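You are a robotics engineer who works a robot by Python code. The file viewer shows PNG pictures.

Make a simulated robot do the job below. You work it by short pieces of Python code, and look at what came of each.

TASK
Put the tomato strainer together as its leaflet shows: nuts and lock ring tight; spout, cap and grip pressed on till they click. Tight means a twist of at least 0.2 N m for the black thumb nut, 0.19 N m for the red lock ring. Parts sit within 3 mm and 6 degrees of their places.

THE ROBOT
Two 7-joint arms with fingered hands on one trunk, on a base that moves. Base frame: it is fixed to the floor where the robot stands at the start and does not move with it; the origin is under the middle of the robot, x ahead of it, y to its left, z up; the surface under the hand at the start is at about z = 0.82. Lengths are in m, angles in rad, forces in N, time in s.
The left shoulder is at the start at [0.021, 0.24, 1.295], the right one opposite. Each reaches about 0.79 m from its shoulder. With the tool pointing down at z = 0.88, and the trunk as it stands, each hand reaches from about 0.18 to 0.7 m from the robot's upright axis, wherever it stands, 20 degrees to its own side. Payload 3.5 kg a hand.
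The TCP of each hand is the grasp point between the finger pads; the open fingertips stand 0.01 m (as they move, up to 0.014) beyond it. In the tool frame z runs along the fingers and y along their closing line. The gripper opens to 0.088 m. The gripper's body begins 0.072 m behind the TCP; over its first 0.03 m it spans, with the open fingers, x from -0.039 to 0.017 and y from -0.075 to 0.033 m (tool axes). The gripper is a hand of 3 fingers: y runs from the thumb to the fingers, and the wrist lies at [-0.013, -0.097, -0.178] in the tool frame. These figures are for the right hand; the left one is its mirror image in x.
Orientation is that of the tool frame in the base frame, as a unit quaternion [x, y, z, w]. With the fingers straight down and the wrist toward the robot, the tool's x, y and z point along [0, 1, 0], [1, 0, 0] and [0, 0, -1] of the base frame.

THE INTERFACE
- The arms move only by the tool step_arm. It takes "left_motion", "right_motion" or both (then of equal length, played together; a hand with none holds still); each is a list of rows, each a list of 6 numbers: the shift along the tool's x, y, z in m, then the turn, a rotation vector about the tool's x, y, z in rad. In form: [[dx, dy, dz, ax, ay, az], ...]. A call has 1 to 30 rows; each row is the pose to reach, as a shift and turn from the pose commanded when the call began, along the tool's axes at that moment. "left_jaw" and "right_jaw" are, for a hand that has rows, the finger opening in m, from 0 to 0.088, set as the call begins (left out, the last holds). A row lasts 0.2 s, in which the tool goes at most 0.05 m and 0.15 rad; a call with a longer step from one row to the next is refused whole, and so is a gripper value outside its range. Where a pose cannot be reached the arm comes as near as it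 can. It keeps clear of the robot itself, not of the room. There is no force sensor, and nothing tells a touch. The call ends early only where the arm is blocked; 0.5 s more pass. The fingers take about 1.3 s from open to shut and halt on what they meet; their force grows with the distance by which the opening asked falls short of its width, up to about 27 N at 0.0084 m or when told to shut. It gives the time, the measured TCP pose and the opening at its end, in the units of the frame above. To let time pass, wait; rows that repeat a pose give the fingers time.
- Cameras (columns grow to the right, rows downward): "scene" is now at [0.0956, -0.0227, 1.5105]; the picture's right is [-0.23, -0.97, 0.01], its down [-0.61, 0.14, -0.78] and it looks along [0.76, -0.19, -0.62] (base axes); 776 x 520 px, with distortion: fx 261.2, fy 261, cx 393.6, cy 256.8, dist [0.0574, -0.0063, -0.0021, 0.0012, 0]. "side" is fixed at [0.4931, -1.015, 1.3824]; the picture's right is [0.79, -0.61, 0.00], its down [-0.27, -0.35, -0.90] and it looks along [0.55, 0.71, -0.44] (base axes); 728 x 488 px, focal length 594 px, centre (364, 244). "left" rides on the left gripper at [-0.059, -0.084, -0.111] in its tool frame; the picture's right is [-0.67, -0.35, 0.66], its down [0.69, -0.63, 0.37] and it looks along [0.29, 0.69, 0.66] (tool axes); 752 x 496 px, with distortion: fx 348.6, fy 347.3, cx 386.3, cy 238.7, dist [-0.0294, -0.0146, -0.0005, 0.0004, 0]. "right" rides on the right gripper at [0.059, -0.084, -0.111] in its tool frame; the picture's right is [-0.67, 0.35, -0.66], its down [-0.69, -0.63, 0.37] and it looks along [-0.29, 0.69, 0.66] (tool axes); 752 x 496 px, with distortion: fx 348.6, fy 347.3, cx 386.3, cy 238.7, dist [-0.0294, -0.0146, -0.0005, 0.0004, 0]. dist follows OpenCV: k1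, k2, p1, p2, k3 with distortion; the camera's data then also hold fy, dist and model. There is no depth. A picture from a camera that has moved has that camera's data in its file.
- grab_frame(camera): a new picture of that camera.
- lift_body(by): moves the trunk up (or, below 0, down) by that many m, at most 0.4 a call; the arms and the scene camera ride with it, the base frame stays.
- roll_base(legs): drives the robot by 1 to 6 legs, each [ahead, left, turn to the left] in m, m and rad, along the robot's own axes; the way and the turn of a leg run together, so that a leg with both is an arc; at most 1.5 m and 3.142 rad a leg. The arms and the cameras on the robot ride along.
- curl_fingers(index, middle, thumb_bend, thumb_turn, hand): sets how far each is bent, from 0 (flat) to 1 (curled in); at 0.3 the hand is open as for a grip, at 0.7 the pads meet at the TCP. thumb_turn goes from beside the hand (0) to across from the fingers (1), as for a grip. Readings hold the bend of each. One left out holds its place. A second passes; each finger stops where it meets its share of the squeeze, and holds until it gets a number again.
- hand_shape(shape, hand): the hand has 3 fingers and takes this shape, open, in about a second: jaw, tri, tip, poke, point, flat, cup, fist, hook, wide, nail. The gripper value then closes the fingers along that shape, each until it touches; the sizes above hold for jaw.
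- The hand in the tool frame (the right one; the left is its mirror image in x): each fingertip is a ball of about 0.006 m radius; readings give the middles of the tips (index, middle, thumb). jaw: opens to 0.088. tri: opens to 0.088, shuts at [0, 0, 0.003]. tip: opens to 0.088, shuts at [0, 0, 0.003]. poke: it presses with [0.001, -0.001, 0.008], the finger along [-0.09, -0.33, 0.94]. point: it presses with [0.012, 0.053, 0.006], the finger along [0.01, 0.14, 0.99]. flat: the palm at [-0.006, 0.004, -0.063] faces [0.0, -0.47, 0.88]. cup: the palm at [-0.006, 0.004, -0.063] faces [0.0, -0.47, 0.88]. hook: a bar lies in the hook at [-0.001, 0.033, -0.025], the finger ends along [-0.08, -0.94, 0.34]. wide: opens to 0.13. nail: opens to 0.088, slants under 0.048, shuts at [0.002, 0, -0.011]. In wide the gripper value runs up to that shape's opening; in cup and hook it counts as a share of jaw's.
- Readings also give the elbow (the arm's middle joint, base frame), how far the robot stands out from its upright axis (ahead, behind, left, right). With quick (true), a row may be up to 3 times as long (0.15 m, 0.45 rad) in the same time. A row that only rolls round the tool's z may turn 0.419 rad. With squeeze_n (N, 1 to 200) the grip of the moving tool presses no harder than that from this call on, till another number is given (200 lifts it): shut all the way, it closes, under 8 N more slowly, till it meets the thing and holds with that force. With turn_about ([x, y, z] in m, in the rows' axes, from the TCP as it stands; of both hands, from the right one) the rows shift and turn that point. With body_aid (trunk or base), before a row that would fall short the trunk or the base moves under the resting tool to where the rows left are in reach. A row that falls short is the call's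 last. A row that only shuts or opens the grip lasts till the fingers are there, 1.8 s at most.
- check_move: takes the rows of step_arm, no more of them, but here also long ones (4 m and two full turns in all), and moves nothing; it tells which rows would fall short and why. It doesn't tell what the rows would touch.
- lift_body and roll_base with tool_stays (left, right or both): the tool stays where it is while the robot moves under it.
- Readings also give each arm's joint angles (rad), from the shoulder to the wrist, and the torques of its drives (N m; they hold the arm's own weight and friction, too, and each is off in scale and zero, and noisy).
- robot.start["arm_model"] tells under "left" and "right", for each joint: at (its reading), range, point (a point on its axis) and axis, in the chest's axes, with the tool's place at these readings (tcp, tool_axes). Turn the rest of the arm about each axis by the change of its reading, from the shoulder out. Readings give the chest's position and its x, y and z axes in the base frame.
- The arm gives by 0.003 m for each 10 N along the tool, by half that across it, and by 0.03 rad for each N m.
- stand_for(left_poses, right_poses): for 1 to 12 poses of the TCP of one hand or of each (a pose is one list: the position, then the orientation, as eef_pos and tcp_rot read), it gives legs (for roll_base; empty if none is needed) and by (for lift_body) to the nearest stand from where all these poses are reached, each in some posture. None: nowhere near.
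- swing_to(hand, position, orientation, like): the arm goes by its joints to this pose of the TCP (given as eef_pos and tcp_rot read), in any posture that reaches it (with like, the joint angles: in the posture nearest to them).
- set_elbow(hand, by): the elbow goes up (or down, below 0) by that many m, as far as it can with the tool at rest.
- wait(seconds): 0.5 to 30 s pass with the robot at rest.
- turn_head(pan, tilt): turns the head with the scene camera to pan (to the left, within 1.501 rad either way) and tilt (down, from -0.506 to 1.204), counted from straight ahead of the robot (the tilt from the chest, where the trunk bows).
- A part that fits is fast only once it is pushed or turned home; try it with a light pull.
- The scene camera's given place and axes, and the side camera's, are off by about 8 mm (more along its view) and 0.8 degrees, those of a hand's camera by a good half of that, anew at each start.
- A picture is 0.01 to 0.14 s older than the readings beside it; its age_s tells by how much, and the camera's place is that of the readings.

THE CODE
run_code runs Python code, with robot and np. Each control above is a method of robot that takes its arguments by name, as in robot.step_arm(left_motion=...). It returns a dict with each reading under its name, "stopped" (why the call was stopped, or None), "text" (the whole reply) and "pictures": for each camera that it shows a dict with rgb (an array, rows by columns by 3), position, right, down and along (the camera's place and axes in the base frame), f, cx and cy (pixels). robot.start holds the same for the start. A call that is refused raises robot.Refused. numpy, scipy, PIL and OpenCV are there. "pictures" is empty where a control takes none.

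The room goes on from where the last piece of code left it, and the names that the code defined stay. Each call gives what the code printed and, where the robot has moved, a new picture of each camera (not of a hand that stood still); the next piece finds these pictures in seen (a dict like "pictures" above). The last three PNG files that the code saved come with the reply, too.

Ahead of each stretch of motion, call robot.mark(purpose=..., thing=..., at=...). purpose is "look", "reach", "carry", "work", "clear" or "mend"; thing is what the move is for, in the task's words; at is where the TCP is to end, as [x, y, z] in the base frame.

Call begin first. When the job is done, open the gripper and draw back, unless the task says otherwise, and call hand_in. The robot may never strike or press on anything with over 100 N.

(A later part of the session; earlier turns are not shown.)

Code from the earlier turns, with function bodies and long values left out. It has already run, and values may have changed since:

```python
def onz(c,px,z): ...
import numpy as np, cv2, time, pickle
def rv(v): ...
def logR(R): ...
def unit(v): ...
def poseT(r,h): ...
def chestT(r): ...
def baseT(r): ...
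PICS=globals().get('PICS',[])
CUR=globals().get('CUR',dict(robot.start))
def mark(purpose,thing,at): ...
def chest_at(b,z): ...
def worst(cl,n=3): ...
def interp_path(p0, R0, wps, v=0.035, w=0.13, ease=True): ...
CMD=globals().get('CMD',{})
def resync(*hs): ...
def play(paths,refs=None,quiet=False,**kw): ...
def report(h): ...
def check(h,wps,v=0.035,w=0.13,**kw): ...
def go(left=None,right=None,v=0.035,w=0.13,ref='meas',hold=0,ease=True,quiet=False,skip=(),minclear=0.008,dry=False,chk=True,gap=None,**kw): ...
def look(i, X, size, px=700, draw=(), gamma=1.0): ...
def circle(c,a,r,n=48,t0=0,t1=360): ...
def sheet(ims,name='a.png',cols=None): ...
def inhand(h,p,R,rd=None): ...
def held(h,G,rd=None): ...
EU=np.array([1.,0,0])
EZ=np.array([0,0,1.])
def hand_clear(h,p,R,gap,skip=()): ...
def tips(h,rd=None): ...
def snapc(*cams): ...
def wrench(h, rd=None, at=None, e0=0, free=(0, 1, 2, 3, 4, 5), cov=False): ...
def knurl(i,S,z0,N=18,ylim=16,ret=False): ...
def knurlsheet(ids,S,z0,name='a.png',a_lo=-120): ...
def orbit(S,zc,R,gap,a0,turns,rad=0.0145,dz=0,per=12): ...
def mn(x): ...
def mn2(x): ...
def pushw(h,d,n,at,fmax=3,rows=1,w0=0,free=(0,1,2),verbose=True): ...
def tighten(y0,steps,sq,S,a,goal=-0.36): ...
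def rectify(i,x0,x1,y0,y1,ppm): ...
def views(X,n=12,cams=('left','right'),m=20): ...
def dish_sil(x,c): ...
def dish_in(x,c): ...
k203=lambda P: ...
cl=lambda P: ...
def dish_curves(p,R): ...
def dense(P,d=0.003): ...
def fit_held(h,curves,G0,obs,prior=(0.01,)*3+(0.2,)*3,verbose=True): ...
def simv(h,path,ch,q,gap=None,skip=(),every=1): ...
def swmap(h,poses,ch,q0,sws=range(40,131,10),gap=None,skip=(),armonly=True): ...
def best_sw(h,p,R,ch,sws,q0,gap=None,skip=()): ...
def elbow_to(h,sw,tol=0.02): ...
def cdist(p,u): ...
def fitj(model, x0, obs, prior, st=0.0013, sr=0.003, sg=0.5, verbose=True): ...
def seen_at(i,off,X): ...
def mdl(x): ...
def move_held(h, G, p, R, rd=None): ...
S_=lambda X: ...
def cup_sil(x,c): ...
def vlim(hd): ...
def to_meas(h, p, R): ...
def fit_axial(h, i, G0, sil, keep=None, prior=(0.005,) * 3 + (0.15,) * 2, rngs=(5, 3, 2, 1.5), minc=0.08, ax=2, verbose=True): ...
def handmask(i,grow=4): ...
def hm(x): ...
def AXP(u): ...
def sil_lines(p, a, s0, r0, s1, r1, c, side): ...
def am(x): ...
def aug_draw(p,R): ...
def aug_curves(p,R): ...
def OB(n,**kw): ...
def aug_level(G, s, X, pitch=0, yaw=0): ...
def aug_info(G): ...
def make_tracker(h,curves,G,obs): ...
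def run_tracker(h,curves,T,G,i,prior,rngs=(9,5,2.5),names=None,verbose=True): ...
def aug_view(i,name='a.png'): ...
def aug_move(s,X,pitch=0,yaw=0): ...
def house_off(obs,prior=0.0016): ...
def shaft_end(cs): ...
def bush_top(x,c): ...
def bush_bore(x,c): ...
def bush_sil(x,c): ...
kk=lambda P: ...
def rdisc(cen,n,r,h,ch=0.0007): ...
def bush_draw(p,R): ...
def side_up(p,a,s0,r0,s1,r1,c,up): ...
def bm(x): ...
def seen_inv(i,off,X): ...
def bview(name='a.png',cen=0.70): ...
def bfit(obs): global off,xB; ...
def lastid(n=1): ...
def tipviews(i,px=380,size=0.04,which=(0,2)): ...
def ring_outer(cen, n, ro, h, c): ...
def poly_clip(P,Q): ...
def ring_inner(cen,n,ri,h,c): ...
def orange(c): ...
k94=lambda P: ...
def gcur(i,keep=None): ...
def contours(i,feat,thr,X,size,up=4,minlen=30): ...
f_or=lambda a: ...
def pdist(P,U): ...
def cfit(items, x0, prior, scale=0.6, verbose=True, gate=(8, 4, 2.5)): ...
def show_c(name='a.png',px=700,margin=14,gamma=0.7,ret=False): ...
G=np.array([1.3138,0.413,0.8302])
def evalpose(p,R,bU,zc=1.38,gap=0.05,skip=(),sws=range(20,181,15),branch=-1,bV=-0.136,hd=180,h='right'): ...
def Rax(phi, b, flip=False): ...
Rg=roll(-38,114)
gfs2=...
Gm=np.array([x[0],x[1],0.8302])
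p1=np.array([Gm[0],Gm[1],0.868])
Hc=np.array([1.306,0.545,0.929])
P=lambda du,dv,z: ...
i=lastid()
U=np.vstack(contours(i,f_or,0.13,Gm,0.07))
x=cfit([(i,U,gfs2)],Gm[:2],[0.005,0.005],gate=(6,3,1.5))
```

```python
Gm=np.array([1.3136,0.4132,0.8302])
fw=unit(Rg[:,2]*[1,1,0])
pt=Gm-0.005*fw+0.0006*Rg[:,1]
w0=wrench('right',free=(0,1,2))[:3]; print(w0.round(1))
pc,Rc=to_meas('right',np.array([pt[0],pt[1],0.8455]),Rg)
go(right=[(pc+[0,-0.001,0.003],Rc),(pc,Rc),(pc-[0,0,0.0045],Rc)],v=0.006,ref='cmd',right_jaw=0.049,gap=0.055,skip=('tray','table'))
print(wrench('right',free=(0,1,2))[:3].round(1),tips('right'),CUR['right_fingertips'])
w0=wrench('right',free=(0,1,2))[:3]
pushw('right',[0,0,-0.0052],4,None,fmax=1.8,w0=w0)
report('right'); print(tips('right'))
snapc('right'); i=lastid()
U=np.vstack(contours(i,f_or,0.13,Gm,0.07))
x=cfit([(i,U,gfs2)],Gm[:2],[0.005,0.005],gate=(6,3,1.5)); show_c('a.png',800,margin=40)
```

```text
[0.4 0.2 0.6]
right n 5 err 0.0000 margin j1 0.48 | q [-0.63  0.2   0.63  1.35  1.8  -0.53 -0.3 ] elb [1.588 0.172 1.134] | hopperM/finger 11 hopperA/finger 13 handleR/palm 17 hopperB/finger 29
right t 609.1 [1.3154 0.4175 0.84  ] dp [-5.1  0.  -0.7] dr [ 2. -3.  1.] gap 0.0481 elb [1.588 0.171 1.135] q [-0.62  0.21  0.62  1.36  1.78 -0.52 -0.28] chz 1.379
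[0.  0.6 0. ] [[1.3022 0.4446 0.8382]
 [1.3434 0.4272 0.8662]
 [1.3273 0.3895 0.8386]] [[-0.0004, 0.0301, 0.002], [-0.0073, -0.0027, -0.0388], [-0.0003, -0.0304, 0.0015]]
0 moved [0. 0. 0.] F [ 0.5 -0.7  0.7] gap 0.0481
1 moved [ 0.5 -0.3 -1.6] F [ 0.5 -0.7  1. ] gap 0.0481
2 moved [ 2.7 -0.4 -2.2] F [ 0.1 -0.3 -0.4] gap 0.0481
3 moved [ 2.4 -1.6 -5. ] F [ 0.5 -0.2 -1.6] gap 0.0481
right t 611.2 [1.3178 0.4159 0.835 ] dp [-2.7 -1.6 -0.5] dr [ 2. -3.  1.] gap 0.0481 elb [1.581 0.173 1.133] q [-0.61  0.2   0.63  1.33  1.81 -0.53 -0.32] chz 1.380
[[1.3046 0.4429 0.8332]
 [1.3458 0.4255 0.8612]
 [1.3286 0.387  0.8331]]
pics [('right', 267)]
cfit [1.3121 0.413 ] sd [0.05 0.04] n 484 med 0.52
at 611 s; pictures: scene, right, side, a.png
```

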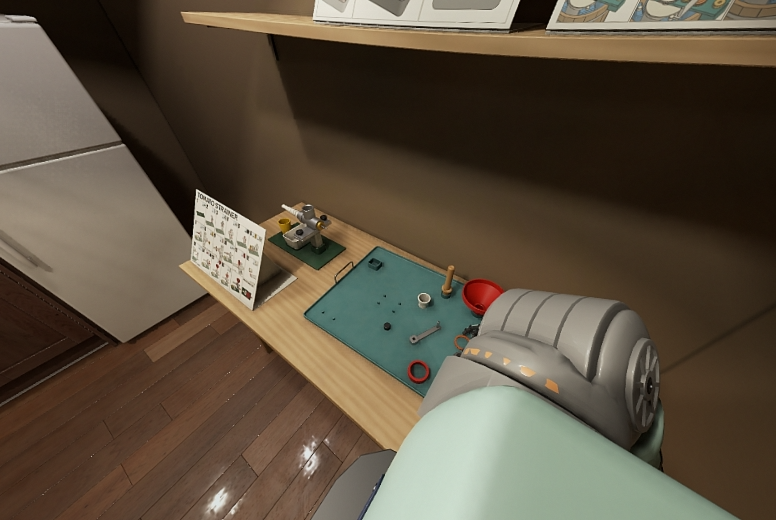

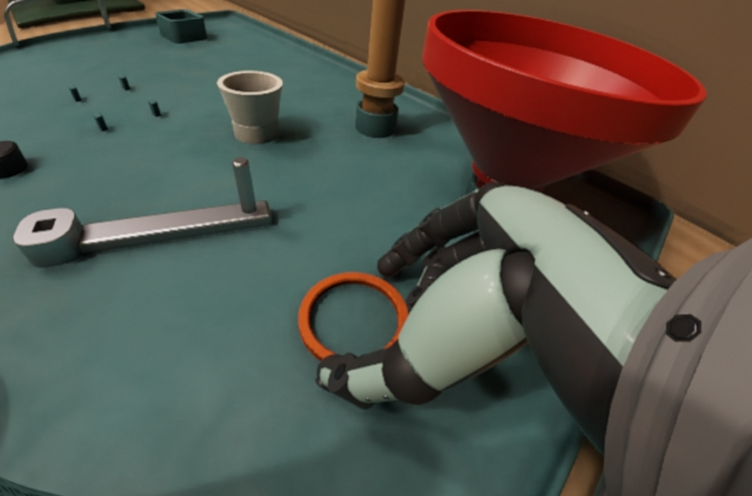

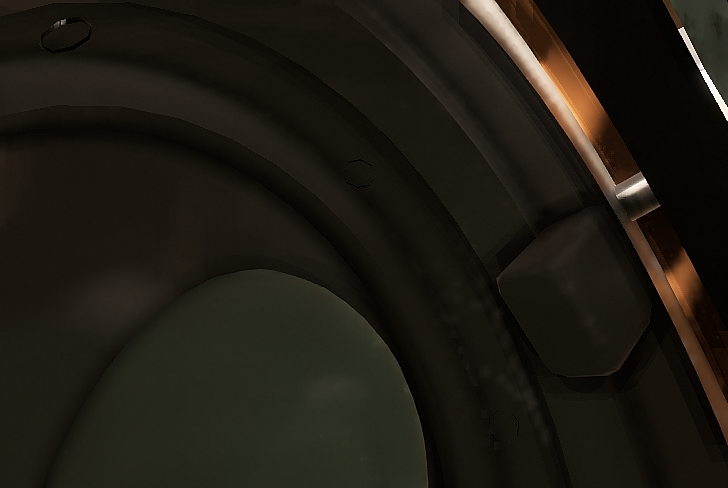

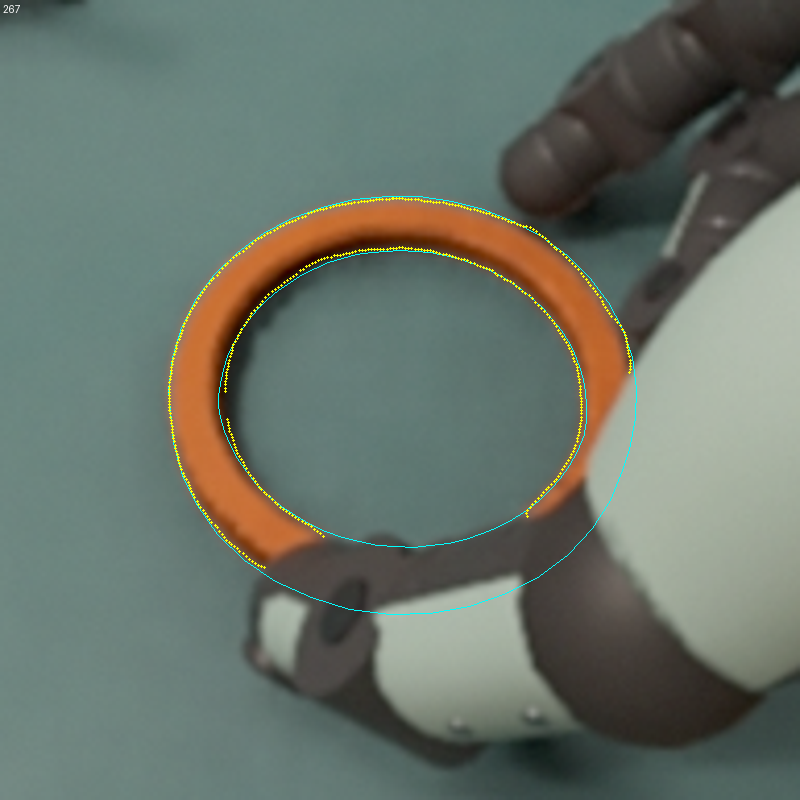

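```python
pc,Rc=CMD['right']
play({'right':[(pc+0.0015*fw+[0,0,0.0006],Rc),(pc+0.003*fw+[0,0,0.0002],Rc),(pc+0.003*fw-[0,0,0.0008],Rc)]})
print((wrench('right',free=(0,1,2))[:3]-w0).round(1),tips('right')[[0,2]])
mark('reach','gasket',poseT(CUR,'right')[0])
pc,Rc=CMD['right']
play({'right':[(pc,Rc)]},right_jaw=0.0,squeeze_n=5)
print((wrench('right',free=(0,1,2))[:3]-w0).round(1),tips('right')[[0,2]],CUR['right_fingertips'])
snapc('right'); i=lastid()
U=np.vstack(contours(i,f_or,0.13,Gm,0.07))
x=cfit([(i,U,gfs2)],Gm[:2],[0.005,0.005],gate=(6,3,1.5)); show_c('a.png',800,margin=40)
```

```text
right t 612.2 [1.3143 0.4159 0.8363] dp [-3.5 -0.4  1.6] dr [ 2. -3.  1.] gap 0.0481 elb [1.581 0.173 1.133] q [-0.61  0.2   0.62  1.34  1.78 -0.52 -0.3 ] chz 1.380
[-1.   0.7 -2.5] [[1.3011 0.443  0.8345]
 [1.3262 0.3857 0.8351]]
right t 613.3 [1.3147 0.4157 0.8369] dp [-3.  -0.5  2.2] dr [ 3. -2.  1.] gap 0.0397 elb [1.581 0.173 1.133] q [-0.61  0.2   0.62  1.34  1.78 -0.52 -0.3 ] chz 1.380
[ 0.8 -1.2 -2.5] [[1.3027 0.438  0.8347]
 [1.3241 0.3904 0.8358]] [[0.0, 0.0252, 0.0029], [-0.0069, -0.0031, -0.0449], [0.0008, -0.0269, 0.002]]
pics [('right', 268)]
cfit [1.3132 0.4148] sd [0.06 0.05] n 387 med 0.37
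at 613 s; pictures: scene, right, side, a.png
```

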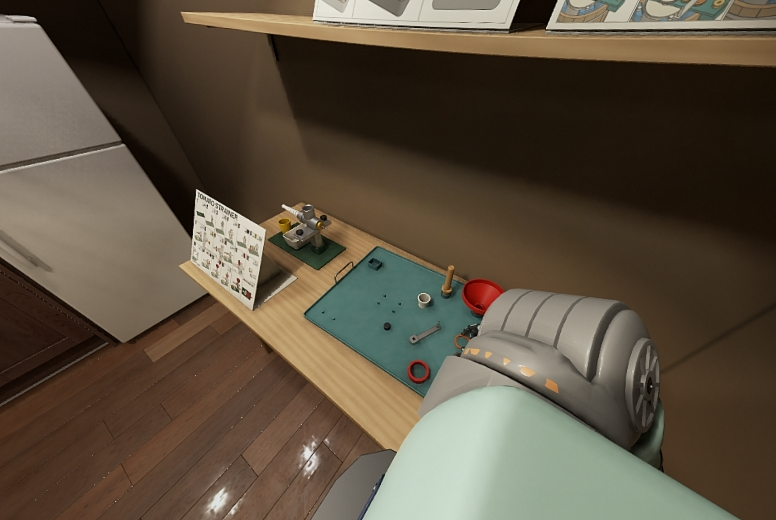

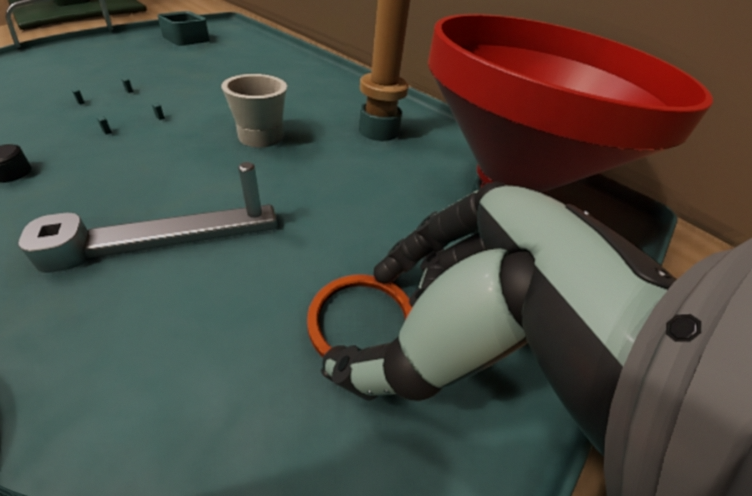

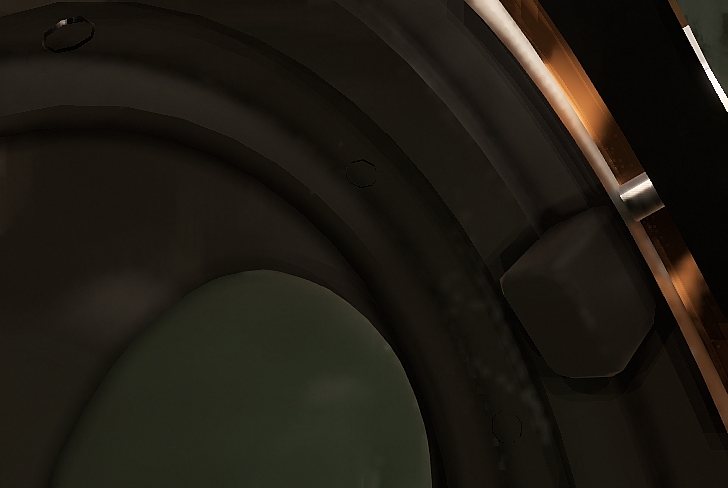

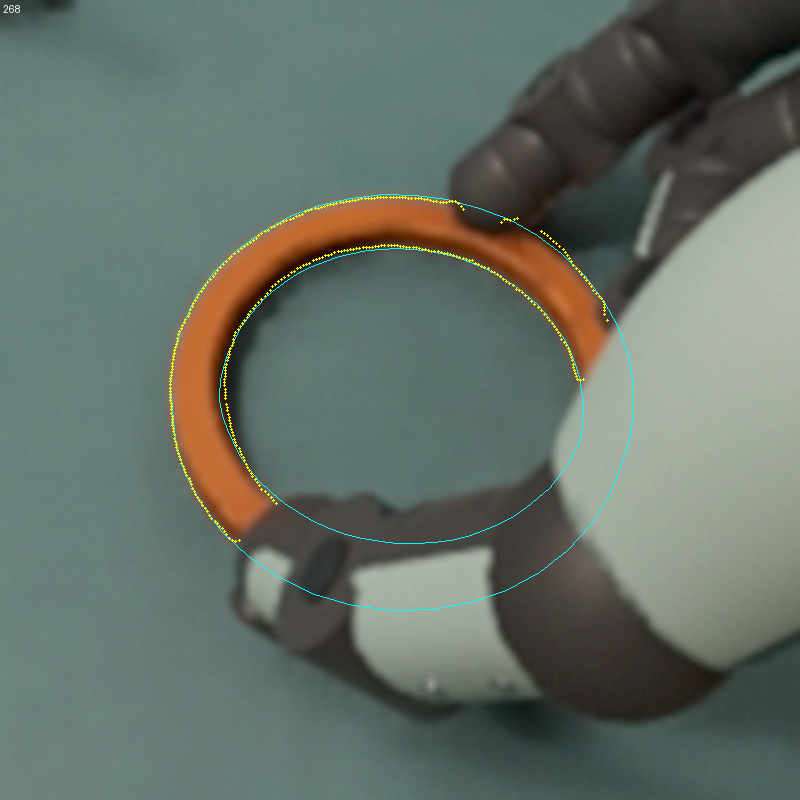

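```python
mark('carry','gasket',AXP(0.57))
pc,Rc=CMD['right']
play({'right':[(pc+[0,-0.0003*k,dz],Rc) for k,dz in enumerate((0.0015,0.0035,0.006,0.009,0.012))]})
print(CUR['right_fingertips'])
snapc('right'); i=lastid()
def gask_sil(p,R): return [lambda c:ring_outer(p+R[:,2]*0.00215,R[:,2],0.0254,0.0043,c),lambda c:ring_inner(p+R[:,2]*0.00215,R[:,2],0.0204,0.0043,c)]
Gg=inhand('right',np.array([1.3132,0.4148,0.8282]),np.eye(3),PICS[268]['rd'])
def fit_ring(i,G0,sil,feat,thr,size,prior=(0.003,0.003,0.003,0.2,0.2),gate=(8,4,2),keep=None,show='a.png',h='right'):
    rd=PICS[i]['rd']; p,R=held(h,G0,rd); U=np.vstack(contours(i,feat,thr,p,size))
    if keep is not None: U=U[keep(U)]
    Gx=lambda x:(G0[0]+x[:3],G0[1]@rv([x[3],x[4],0])); n=len(sil(p,R))
    x=cfit([(i,U,[(lambda x,c,k=k:sil(*held(h,Gx(x),rd))[k](c)) for k in range(n)])],np.zeros(5),prior,gate=gate)
    G=Gx(x); p,R=held(h,G,rd); print('in hand',G[0].round(4),'n_tool',G[1][:,2].round(3),'world',p.round(4),'axis',R[:,2].round(3))
    if show: show_c(show,800,margin=40)
    return G
print(Gg[0],Gg[1][:,2])
Gg1=fit_ring(i,Gg,gask_sil,f_or,0.13,0.08)
```

```text
right t 614.7 [1.3145 0.4158 0.8474] dp [-3.3  0.7  0.7] dr [ 6. -2. -0.] gap 0.0343 elb [1.591 0.173 1.137] q [-0.65  0.21  0.6   1.4   1.74 -0.49 -0.22] chz 1.380
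[[0.0007, 0.0228, 0.0037], [-0.0065, -0.0032, -0.0461], [0.0002, -0.024, 0.0028]]
pics [('right', 269)]
[-0.0032  0.0001  0.0078] [ 0.6117  0.0037 -0.7911]
cfit [-0.0012  0.      0.0022 -0.0148 -0.0221] sd [0.07 0.07 0.1  7.55 9.01] n 397 med 0.42
in hand [-0.0044  0.0001  0.01  ] n_tool [ 0.623  0.026 -0.782] world [1.3128 0.4136 0.8367] axis [-0.023  0.014  1.   ]
at 615 s; pictures: scene, right, side, a.png
```

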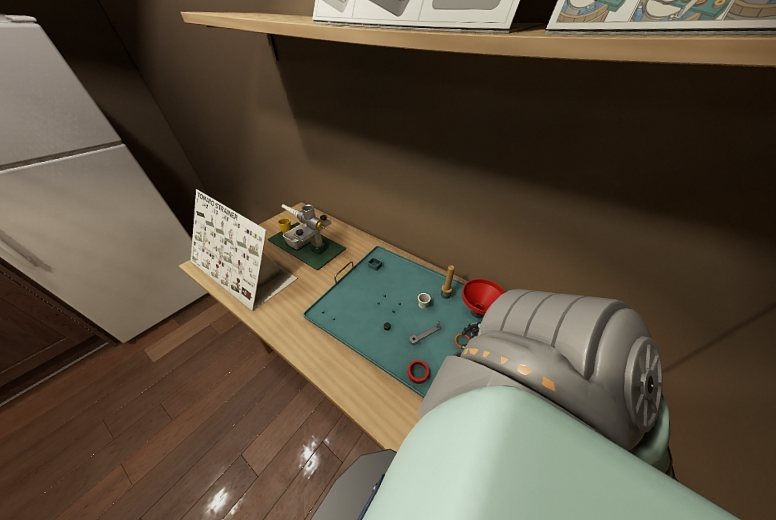

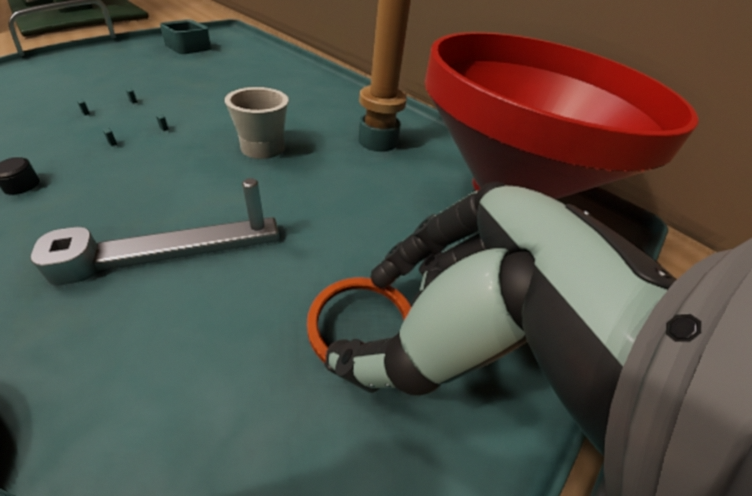

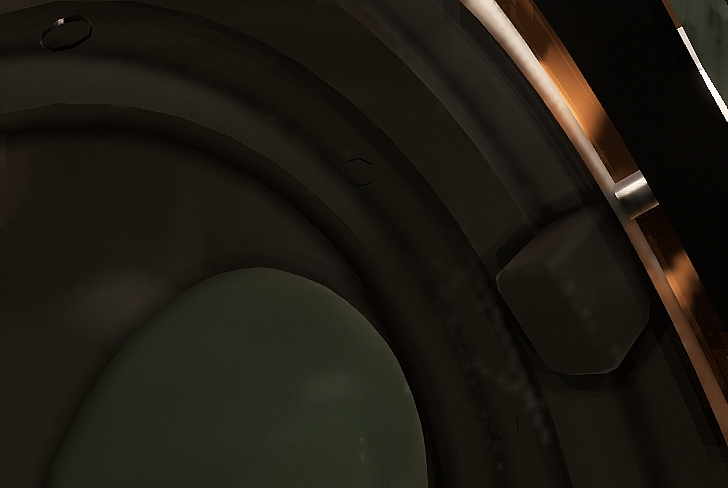

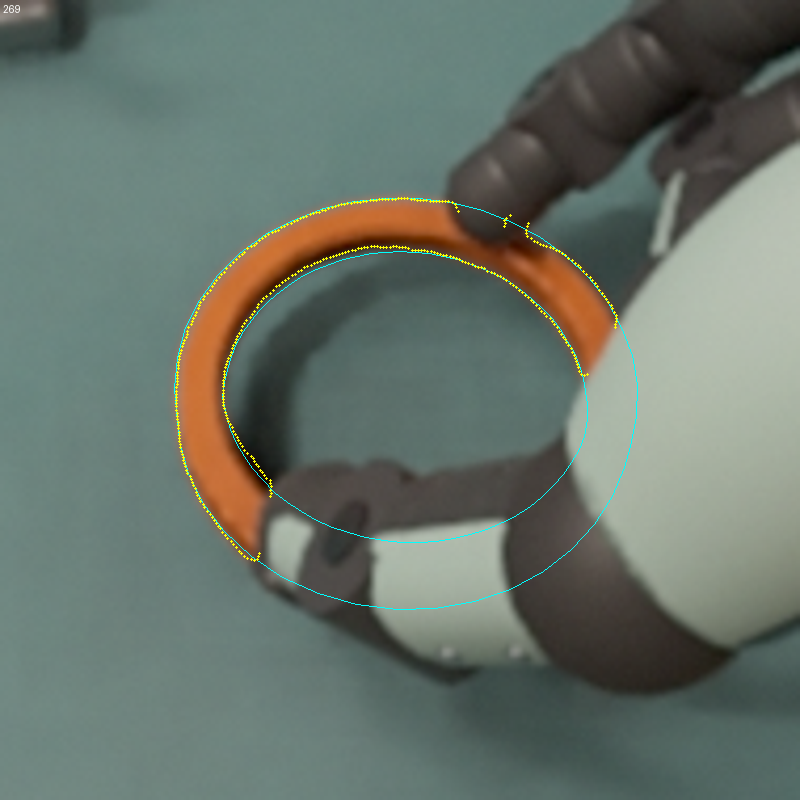

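```python
resync('right'); p,R=poseT(CUR,'right')
go(right=[(p+[0.004,-0.01,0.006],R),(p+[0.012,-0.02,0.022],R)],v=0.006,ref='cmd',gap=0.045,skip=('tray','table'))
print(CUR['right_fingertips'])
snapc('right'); i=lastid()
Gg2=fit_ring(i,Gg1,gask_sil,f_or,0.13,0.08)
```

```text
right n 7 err 0.0000 margin j1 0.41 | q [-0.75  0.18  0.56  1.55  1.65 -0.46 -0.11] elb [1.619 0.156 1.153] | hopperM/finger 16 hopperA/finger 16 handleR/palm 26 screen/cam 31
right t 616.3 [1.3257 0.3941 0.8681] dp [-1.5 -0.5 -1.2] dr [-2.  0.  0.] gap 0.0349 elb [1.624 0.169 1.16 ] q [-0.77  0.23  0.49  1.55  1.68 -0.39 -0.12] chz 1.380
[[0.0007, 0.0228, 0.0037], [-0.0076, -0.0031, -0.0446], [0.0002, -0.024, 0.0028]]
pics [('right', 270)]
cfit [-0.      0.0001  0.0002 -0.0002  0.0008] sd [0.07 0.08 0.1  7.3  9.51] n 396 med 0.63
in hand [-0.0044  0.0003  0.0102] n_tool [ 0.622  0.026 -0.783] world [1.3236 0.393  0.8577] axis [-0.022  0.015  1.   ]
at 616 s; pictures: scene, right, side, a.png
```

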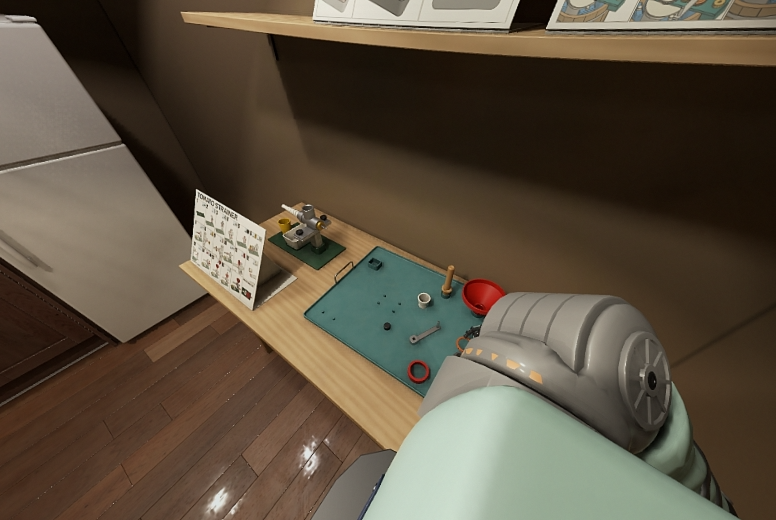

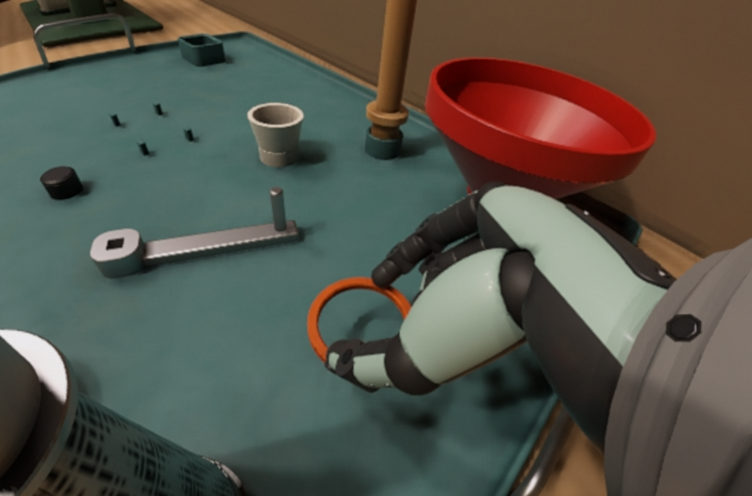

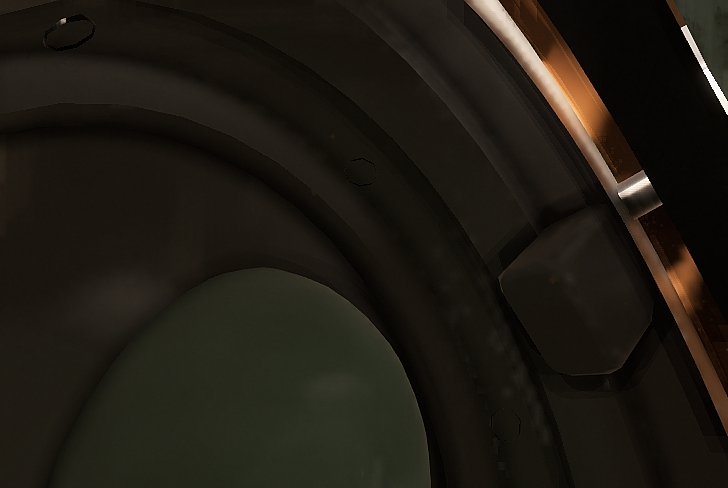

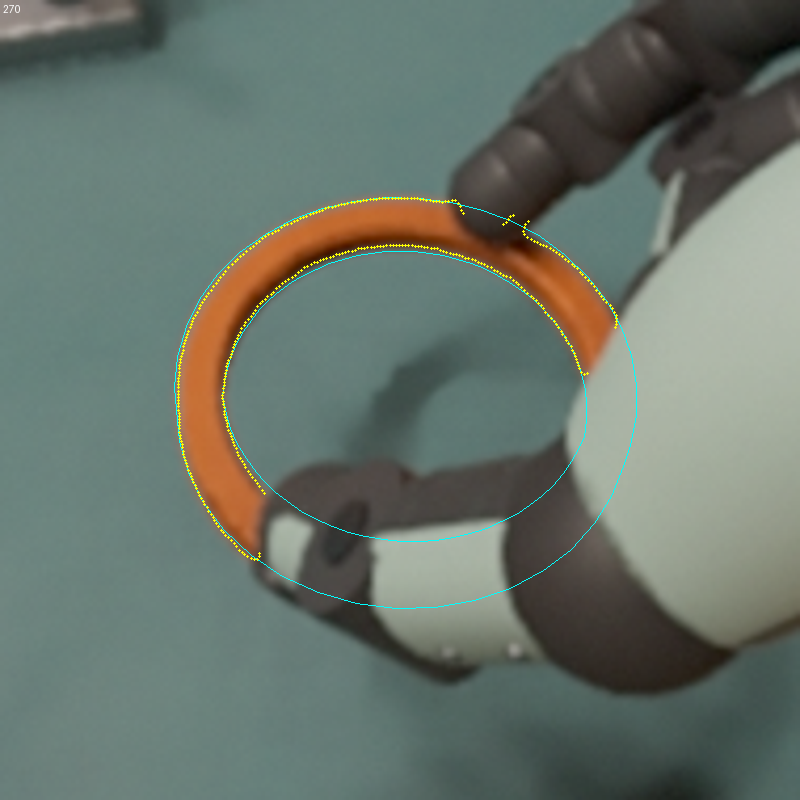

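```python
def align(R,a_tool,target):
    a=R@unit(a_tool); t=unit(target); v=np.cross(a,t); s=np.linalg.norm(v)
    return R if s<1e-9 else rv(v/s*np.arctan2(s,a@t))@R
Gg=Gg2
Rf=align(Rax(-18,51.5),Gg[1][:,2],-EU)
p,R=CMD['right']
from scipy.spatial.transform import Rotation as Rot, Slerp
def slerp(R0,R1,t): return R0@rv(logR(R0.T@R1)*t)
bU=baseT(CUR)[0]
wps=[(np.array([1.336,0.392,0.93]),R),(np.array([1.325,0.40,0.995]),slerp(R,Rf,0.08)),(np.array([1.27,0.43,1.065]),slerp(R,Rf,0.5)),(np.array([bU-0.245,0.445,1.105]),Rf)]
path=interp_path(p,R,wps,v=0.025,w=0.09); print(len(path))
q=simv('right',path,chestT(CUR),np.array(CUR['right_joint angles']),every=2)
print(check('right',wps,v=0.025,w=0.09))
```

```text
22
0 [1.329 0.394 0.882] e 0.000 [-0.81  0.25  0.48  1.6   1.63 -0.38 -0.04] m j1 0.34 sw 81 hopperA/finger 30 hopperM/finger 39
2 [1.336 0.392 0.931] e 0.000 [-0.94  0.29  0.48  1.79  1.42 -0.38  0.28] m j1 0.22 sw 87 hopperA/finger 43 screen/thumb 54
4 [1.328 0.398 0.98 ] e 0.000 [-0.96  0.29  0.59  2.    1.11 -0.65  0.75] m j1 0.20 sw 81 screen/thumb 63 hopperA/finger 63
6 [1.315 0.406 1.008] e 0.000 [-0.91  0.35  0.65  2.12  1.   -0.99  1.07] m j1 0.24 sw 72 hopperA/finger 78 wallR/upper 82
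8 [1.299 0.414 1.028] e 0.000 [-0.84  0.5   0.65  2.18  1.   -1.34  1.34] m j1 0.31 sw 69 hopperA/finger 91 wallR/upper 103
10 [1.284 0.422 1.047] e 0.000 [-0.77  0.69  0.63  2.18  1.12 -1.67  1.58] m j4 0.34 sw 69 hopperA/finger 107 hopperM/finger 127
12 [1.269 0.43  1.066] e 0.000 [-0.68  0.9   0.56  2.12  1.31 -1.96  1.8 ] m j4 0.39 sw 72 hopperA/finger 125 pusher/finger 133
14 [1.249 0.434 1.075] e 0.000 [-0.55  1.1   0.41  2.01  1.52 -2.19  2.  ] m j4 0.50 sw 78 pusher/finger 128 hopperA/finger 135
16 [1.23  0.437 1.084] e 0.000 [-0.36  1.29  0.17  1.88  1.75 -2.34  2.15] m j6 0.52 sw 84 pusher/finger 125 hopperA/finger 145
18 [1.211 0.441 1.093] e 0.000 [-0.05  1.4  -0.17  1.72  1.97 -2.5   2.26] m j6 0.36 sw 90 pusher/finger 125 hopperA/finger 157
20 [1.191 0.444 1.103] e 0.000 [ 0.29  1.4  -0.54  1.53  2.2  -2.73  2.38] m j6 0.13 sw 96 pusher/finger 129 wall/finger 169
21 [1.186 0.445 1.105] e 0.000 [ 0.38  1.4  -0.64  1.48  2.26 -2.77  2.4 ] m j6 0.09 sw 96 pusher/finger 130 wall/finger 168
right n 23 err 0.0000 margin j6 0.09 | q [ 0.39  1.4  -0.65  1.48  2.26 -2.77  2.4 ] elb [1.332 0.393 1.333] | hopperA/finger 30 hopperM/finger 39 tray/finger 39 table/finger 46
(array([ 0.3851,  1.4007, -0.6452,  1.4817,  2.2571, -2.7698,  2.3998]), np.float64(7.21684555030172e-06), {'table': (0.04599138000593018, 10), 'wall': (0.16796956082538828, 15), 'wallR': (0.07201714904784956, 43), 'leaflet': (0.39170764051853363, 36), 'tray': (0.03899138000593028, 10), 'handleL': (0.3603545242751014, 36), 'handleR': (0.046331700716699245, 26), 'gbase': (0.46630673639957226, 36), 'socket': (0.493936193147141, 36), 'spout': (0.15679539910169438, 0), 'screen': (0.051608497234552436, 36), 'grip': (0.10686858151438293, 26), 'ring': (0.11256985404695391, 20), 'hopperA': (0.030071111610347465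, 15), 'hopperB': (0.06100205942887076, 15), 'pusher': (0.12495966411294215, 0), 'pusherB': (0.16519617493650746, 2), 'cap': (0.2310519252527919, 0), 'pin': (0.08157194291302747, 0), 'postP': (0.44357000428515525, 36), 'postS': (0.45904090470245773, 36), 'hTube': (0.4037659948410794, 36), 'hCollar': (0.47808111155780164, 36), 'hNeck': (0.4213020987844823, 35), 'screenB': (0.04654604024009967, 20), 'fridge': (1.4321179003418079, 35), 'hopperM': (0.03881578839745491, 15), 'holder': (0.34835077032732065, 5), 'nutF': (0.4692016317188237, 36), 'nutN': (0.44822469568140816, 36), 'strut': (0.5011313230123479, 36), 'dishA': (0.5673840869393836, 36), 'dishB': (0.5565143683138074, 36), 'dishC0': (0.623259302306828, 36), 'dishC1': (0.6099412681042746, 36), 'dishC2': (0.5564896695821338, 36), 'dishC3': (0.5709830857041144, 36), 'cup': (0.6621207977797792, 36), 'augerT': (0.5652880527878898, 35), 'augerM': (0.509376324209441, 36), 'shaft': (0.3726893762675766, 36)}, array([0.197 , 0.6449, 1.9106, 0.3306, 0.6052, 0.0926, 0.6022]))
at 616 s; pictures: none, as the robot has not moved
```

```python
Rc_=slerp(R,Rf,0.78)
wps=[(np.array([1.318,0.394,0.915]),R),(np.array([1.265,0.405,0.985]),slerp(R,Rf,0.12)),(np.array([1.21,0.43,1.06]),slerp(R,Rf,0.5)),(np.array([bU-0.245,0.445,1.105]),Rc_)]
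path=interp_path(p,R,wps,v=0.025,w=0.09); print(len(path))
q=simv('right',path,chestT(CUR),np.array(CUR['right_joint angles']),every=2)
chL=chest_at(np.array([0.665,-0.136,180]),1.38)
Q=swmap('right',[(np.array([0.42,0.445,1.105]),Rc_),(np.array([0.415,0.445,1.05]),slerp(R,Rf,0.9)),(AXP(0.425),Rf),(AXP(0.5),Rf),(AXP(0.57),Rf)],chL,q,sws=range(80,141,10))
```

```text
18
0 [1.325 0.394 0.881] e 0.000 [-0.8   0.25  0.47  1.6   1.61 -0.37 -0.02] m j1 0.35 sw 81 hopperA/finger 28 hopperM/finger 37
2 [1.309 0.396 0.927] e 0.000 [-0.86  0.28  0.49  1.8   1.18 -0.46  0.52] m j1 0.30 sw 78 hopperA/finger 30 hopperM/finger 48
4 [1.279 0.402 0.966] e 0.000 [-0.77  0.26  0.61  1.97  0.96 -0.83  0.89] m j1 0.38 sw 66 hopperA/finger 52 hopperM/finger 71
6 [1.256 0.409 0.997] e 0.000 [-0.69  0.35  0.63  2.07  0.9  -1.19  1.17] m j4 0.44 sw 57 hopperA/finger 73 hopperM/finger 93
8 [1.24  0.416 1.019] e 0.000 [-0.59  0.5   0.61  2.1   0.96 -1.56  1.41] m j4 0.41 sw 54 hopperA/finger 91 pusher/finger 109
10 [1.223 0.424 1.042] e 0.000 [-0.47  0.65  0.57  2.07  1.11 -1.92  1.62] m j4 0.44 sw 54 pusher/finger 108 hopperA/finger 112
12 [1.208 0.431 1.064] e 0.000 [-0.34  0.8   0.5   1.99  1.31 -2.27  1.83] m j4 0.52 sw 54 pusher/finger 112 hopperA/finger 134
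14 [1.198 0.437 1.082] e 0.000 [-0.22  0.94  0.38  1.88  1.58 -2.57  2.08] m j6 0.29 sw 57 pusher/finger 119 hopperA/finger 152
16 [1.189 0.443 1.1  ] e 0.000 [-0.1   1.16  0.15  1.75  1.89 -2.72  2.29] m j6 0.14 sw 72 pusher/finger 128 wall/finger 169
17 [1.186 0.445 1.105] e 0.000 [-0.06  1.22  0.08  1.71  1.95 -2.73  2.32] m j6 0.13 sw 75 pusher/finger 131 wall/finger 168
                                  80       90      100      110      120      130      140
[0.42 0.44 1.1 ]   99  6:27/ 99 6:48/ 99 6:68/ 99 4:82/ 99 4:81/ 99 3:70/ 99 3:19/ 99
[0.42 0.44 1.05]   95  6:22/ 99 6:41/ 99 6:58/ 99 6:75/ 99 6:91/ 99 3:89/ 99 3:54/ 99
[0.42 0.44 0.99]   92  6:33/ 96 6:45/ 98 6:58/ 99 6:71/ 99 6:85/ 99 5:92/ 99 3:71/ 99
[0.5  0.44 0.99]   92  6:20/ 97 6:37/ 99 6:53/ 99 6:69/ 99 6:85/ 99 7:99/ 99 3:80/ 99
[0.57 0.44 0.99]   92  6:18/ 97 6:34/ 99 6:51/ 99 6:68/ 99 4:85/ 99 4:84/ 99 4:83/ 99
at 616 s; pictures: none, as the robot has not moved
```

```python
R0_=R.copy()
wps=[(np.array([1.318,0.394,0.915]),R),(np.array([1.265,0.405,0.985]),slerp(R,Rf,0.12)),(np.array([1.215,0.432,1.065]),slerp(R,Rf,0.38)),(np.array([bU-0.245,0.445,1.105]),slerp(R,Rf,0.55))]
go(right=wps,v=0.025,w=0.09,ref='cmd',gap=0.045)
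elbow_to('right',108)
print(CUR['right_fingertips'])
snapc('right'); i=lastid()
Gg3=fit_ring(i,Gg,gask_sil,f_or,0.13,0.08)
```

```text
right n 14 err 0.0000 margin j1 0.30 | q [-0.29  1.01  0.45  1.92  1.54 -2.35  1.98] elb [1.462 0.367 1.235] | hopperA/finger 24 hopperM/finger 34 tray/finger 40 screenB/thumb 43
right t 620.3 [1.1854 0.4465 1.1062] dp [-0.8  1.5  1.2] dr [-7. -0. -2.] gap 0.0002 elb [1.464 0.374 1.241] q [-0.31  1.04  0.45  1.92  1.56 -2.33  1.98] chz 1.378
swivel now 63 elbow by 0.167
right t 622.1 [1.1851 0.4464 1.1061] dp [0. 0. 0.] dr [0. 0. 0.] gap 0.0002 elb [1.45  0.404 1.407] q [-0.7   1.62  0.3   1.89  1.6  -1.57  1.97] chz 1.381
swivel 108
[[0.001, 0.0038, 0.0043], [-0.007, -0.0025, -0.0441], [-0.0008, -0.0051, 0.0031]]
pics [('right', 271)]
cfit [ 0.0017 -0.0009 -0.0018  0.0403 -0.1096] sd [ 0.12  0.12  0.19 19.5  19.93] n 123 med 0.69
in hand [-0.0028 -0.0006  0.0084] n_tool [ 0.709  0.034 -0.705] world [1.1915 0.4455 1.0963] axis [-0.833 -0.045  0.551]
at 622 s; pictures: scene, right, side, a.png
```

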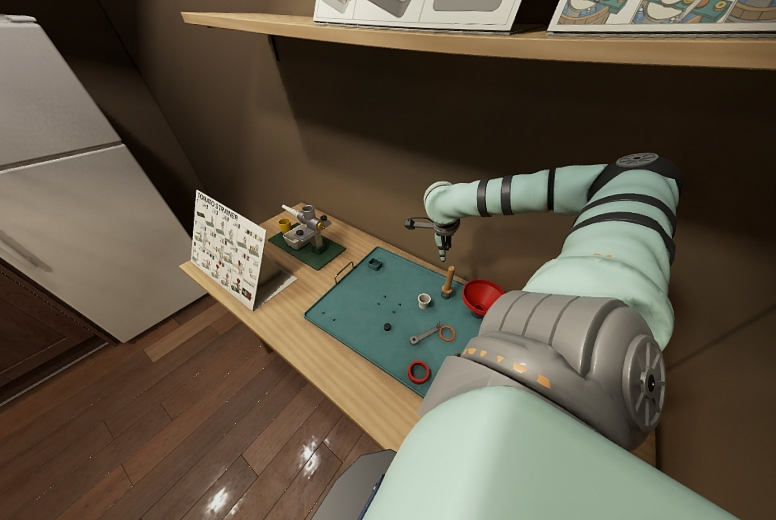

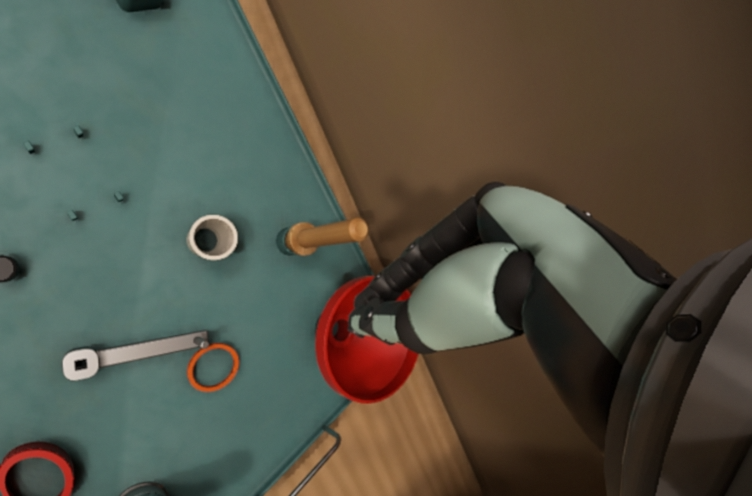

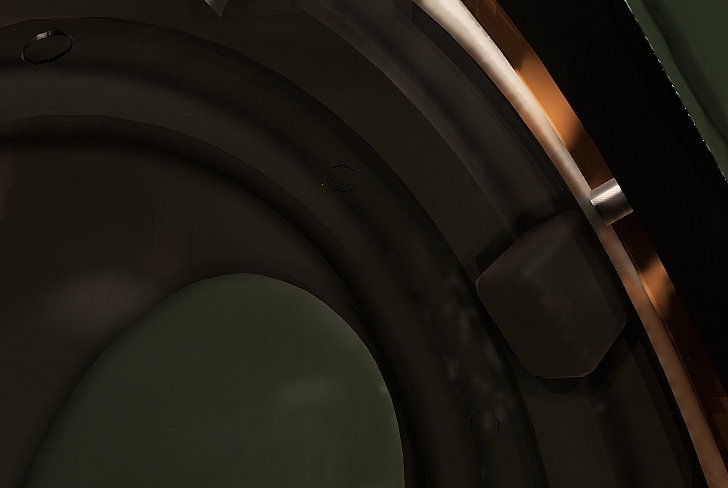

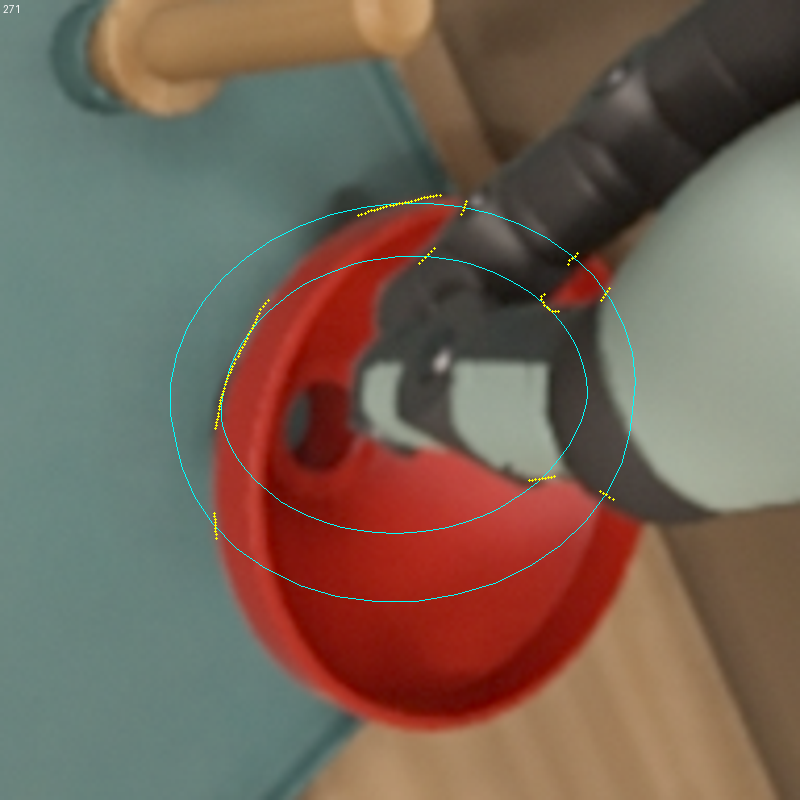

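```python
snapc('scene'); isc=lastid()
X=onz(PICS[271],(214,368),0.831); print(X)
ims=[look(271,X,0.1,px=640,gamma=0.8),look(isc,X,0.12,px=640,gamma=0.8),look(263,np.array([1.21,0.39,0.84]),0.14,px=640,gamma=0.8)]
sheet(ims,'a.png')
U=np.vstack(contours(271,f_or,0.13,X,0.07)); U2=np.vstack(contours(isc,f_or,0.1,X,0.07))
def gpose(x): return np.array(x[:3]),rv([x[3],x[4],0])
fs=[(lambda x,c,k=k:gask_sil(*gpose(x))[k](c)) for k in range(2)]
x=cfit([(271,U,fs)],[X[0],X[1],0.831,0,0],[0.005,0.005,0.004,0.3,0.3]); show_c('b.png',700); print(gpose(x)[1][:,2])
```

```text
pics [('scene', 272)]
[1.2611 0.4123 0.831 ]
cfit [1.2597 0.4125 0.8311 0.0721 0.1561] sd [ 0.13  0.09  0.32 26.15 15.68] n 338 med 0.23
[ 0.1553 -0.0717  0.9853]
at 622 s; pictures: a.png, b.png
```

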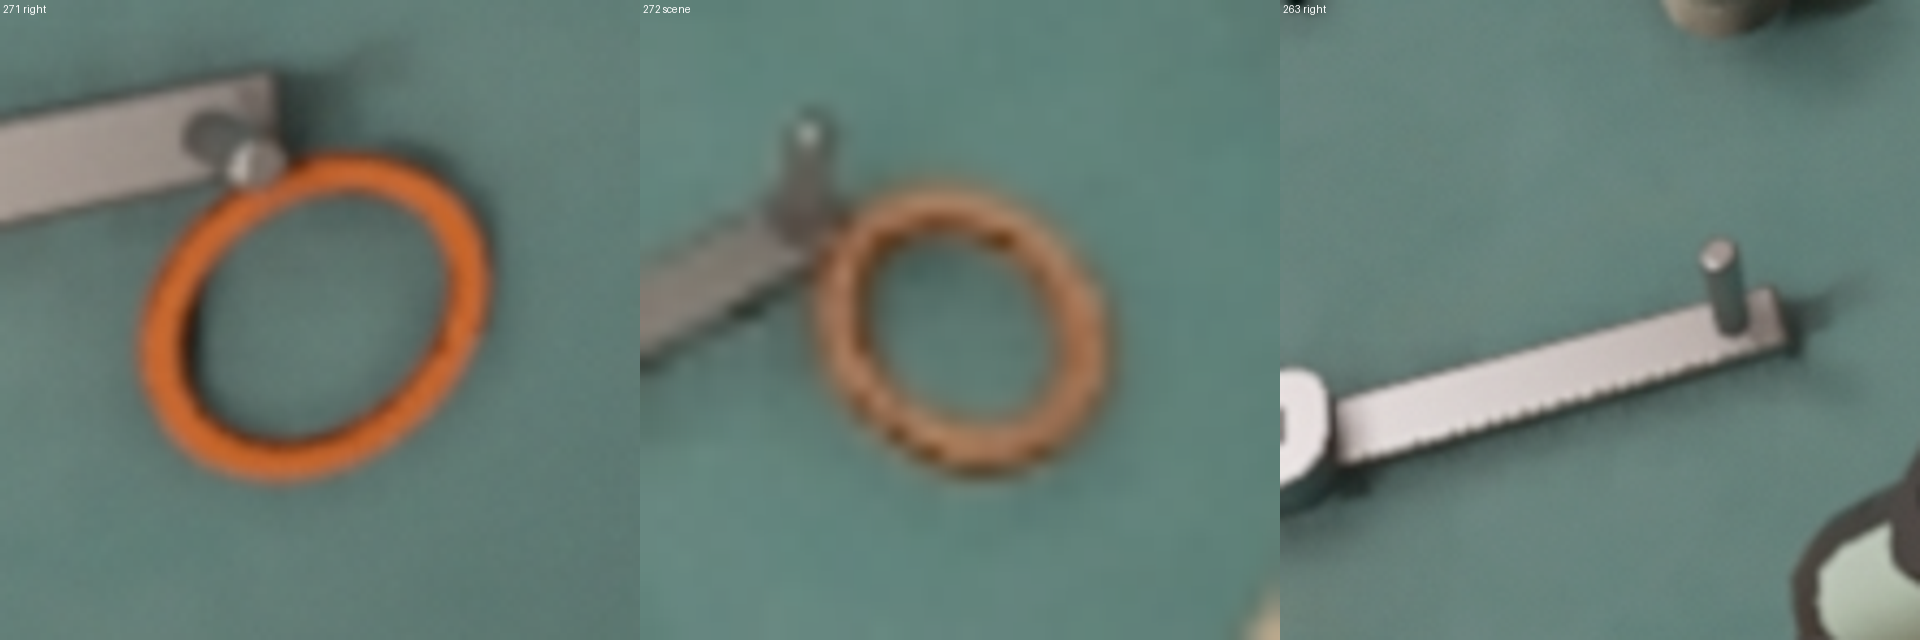

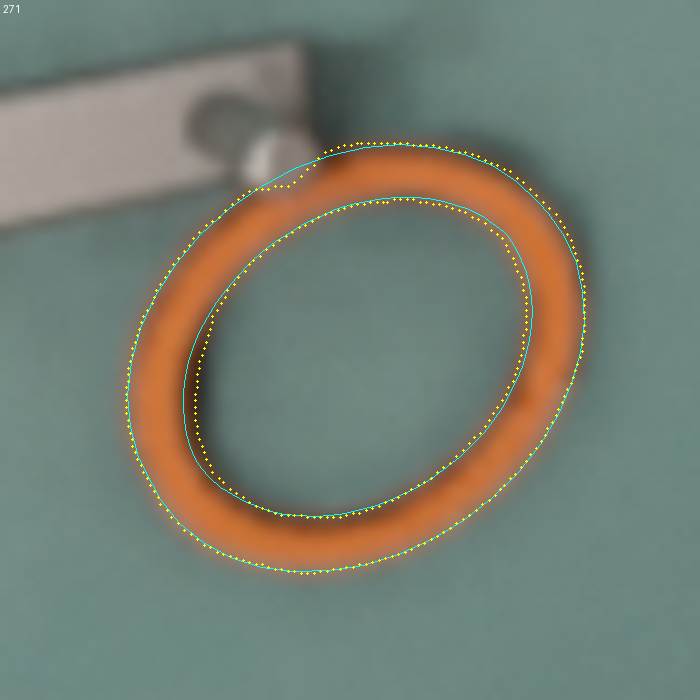

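```python
U2=np.vstack(contours(isc,f_or,0.06,X,0.07))
x2=cfit([(272,U2,fs)],x,[0.005,0.005,0.002,0.3,0.3]); print(gpose(x2)[1][:,2]); show_c('c.png',500)
Cc=np.array([1.203,0.367,0.838])
sheet([look(268,Cc,0.14,px=950,gamma=0.7),look(271,Cc,0.14,px=950,gamma=0.7),look(266,Cc,0.14,px=950,gamma=0.7),look(87,Cc,0.14,px=950,gamma=0.7)],'a.png',cols=2)
```

```text
cfit [1.2588 0.4125 0.8312 0.0935 0.1535] sd [  0.46   0.95   1.25  87.93 144.13] n 105 med 0.45
[ 0.1527 -0.093   0.9839]
at 622 s; pictures: c.png, a.png
```

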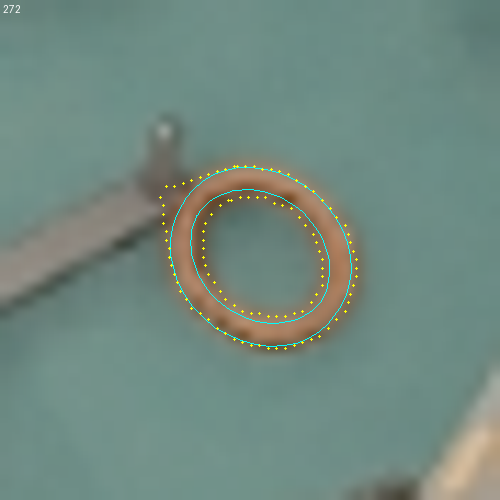

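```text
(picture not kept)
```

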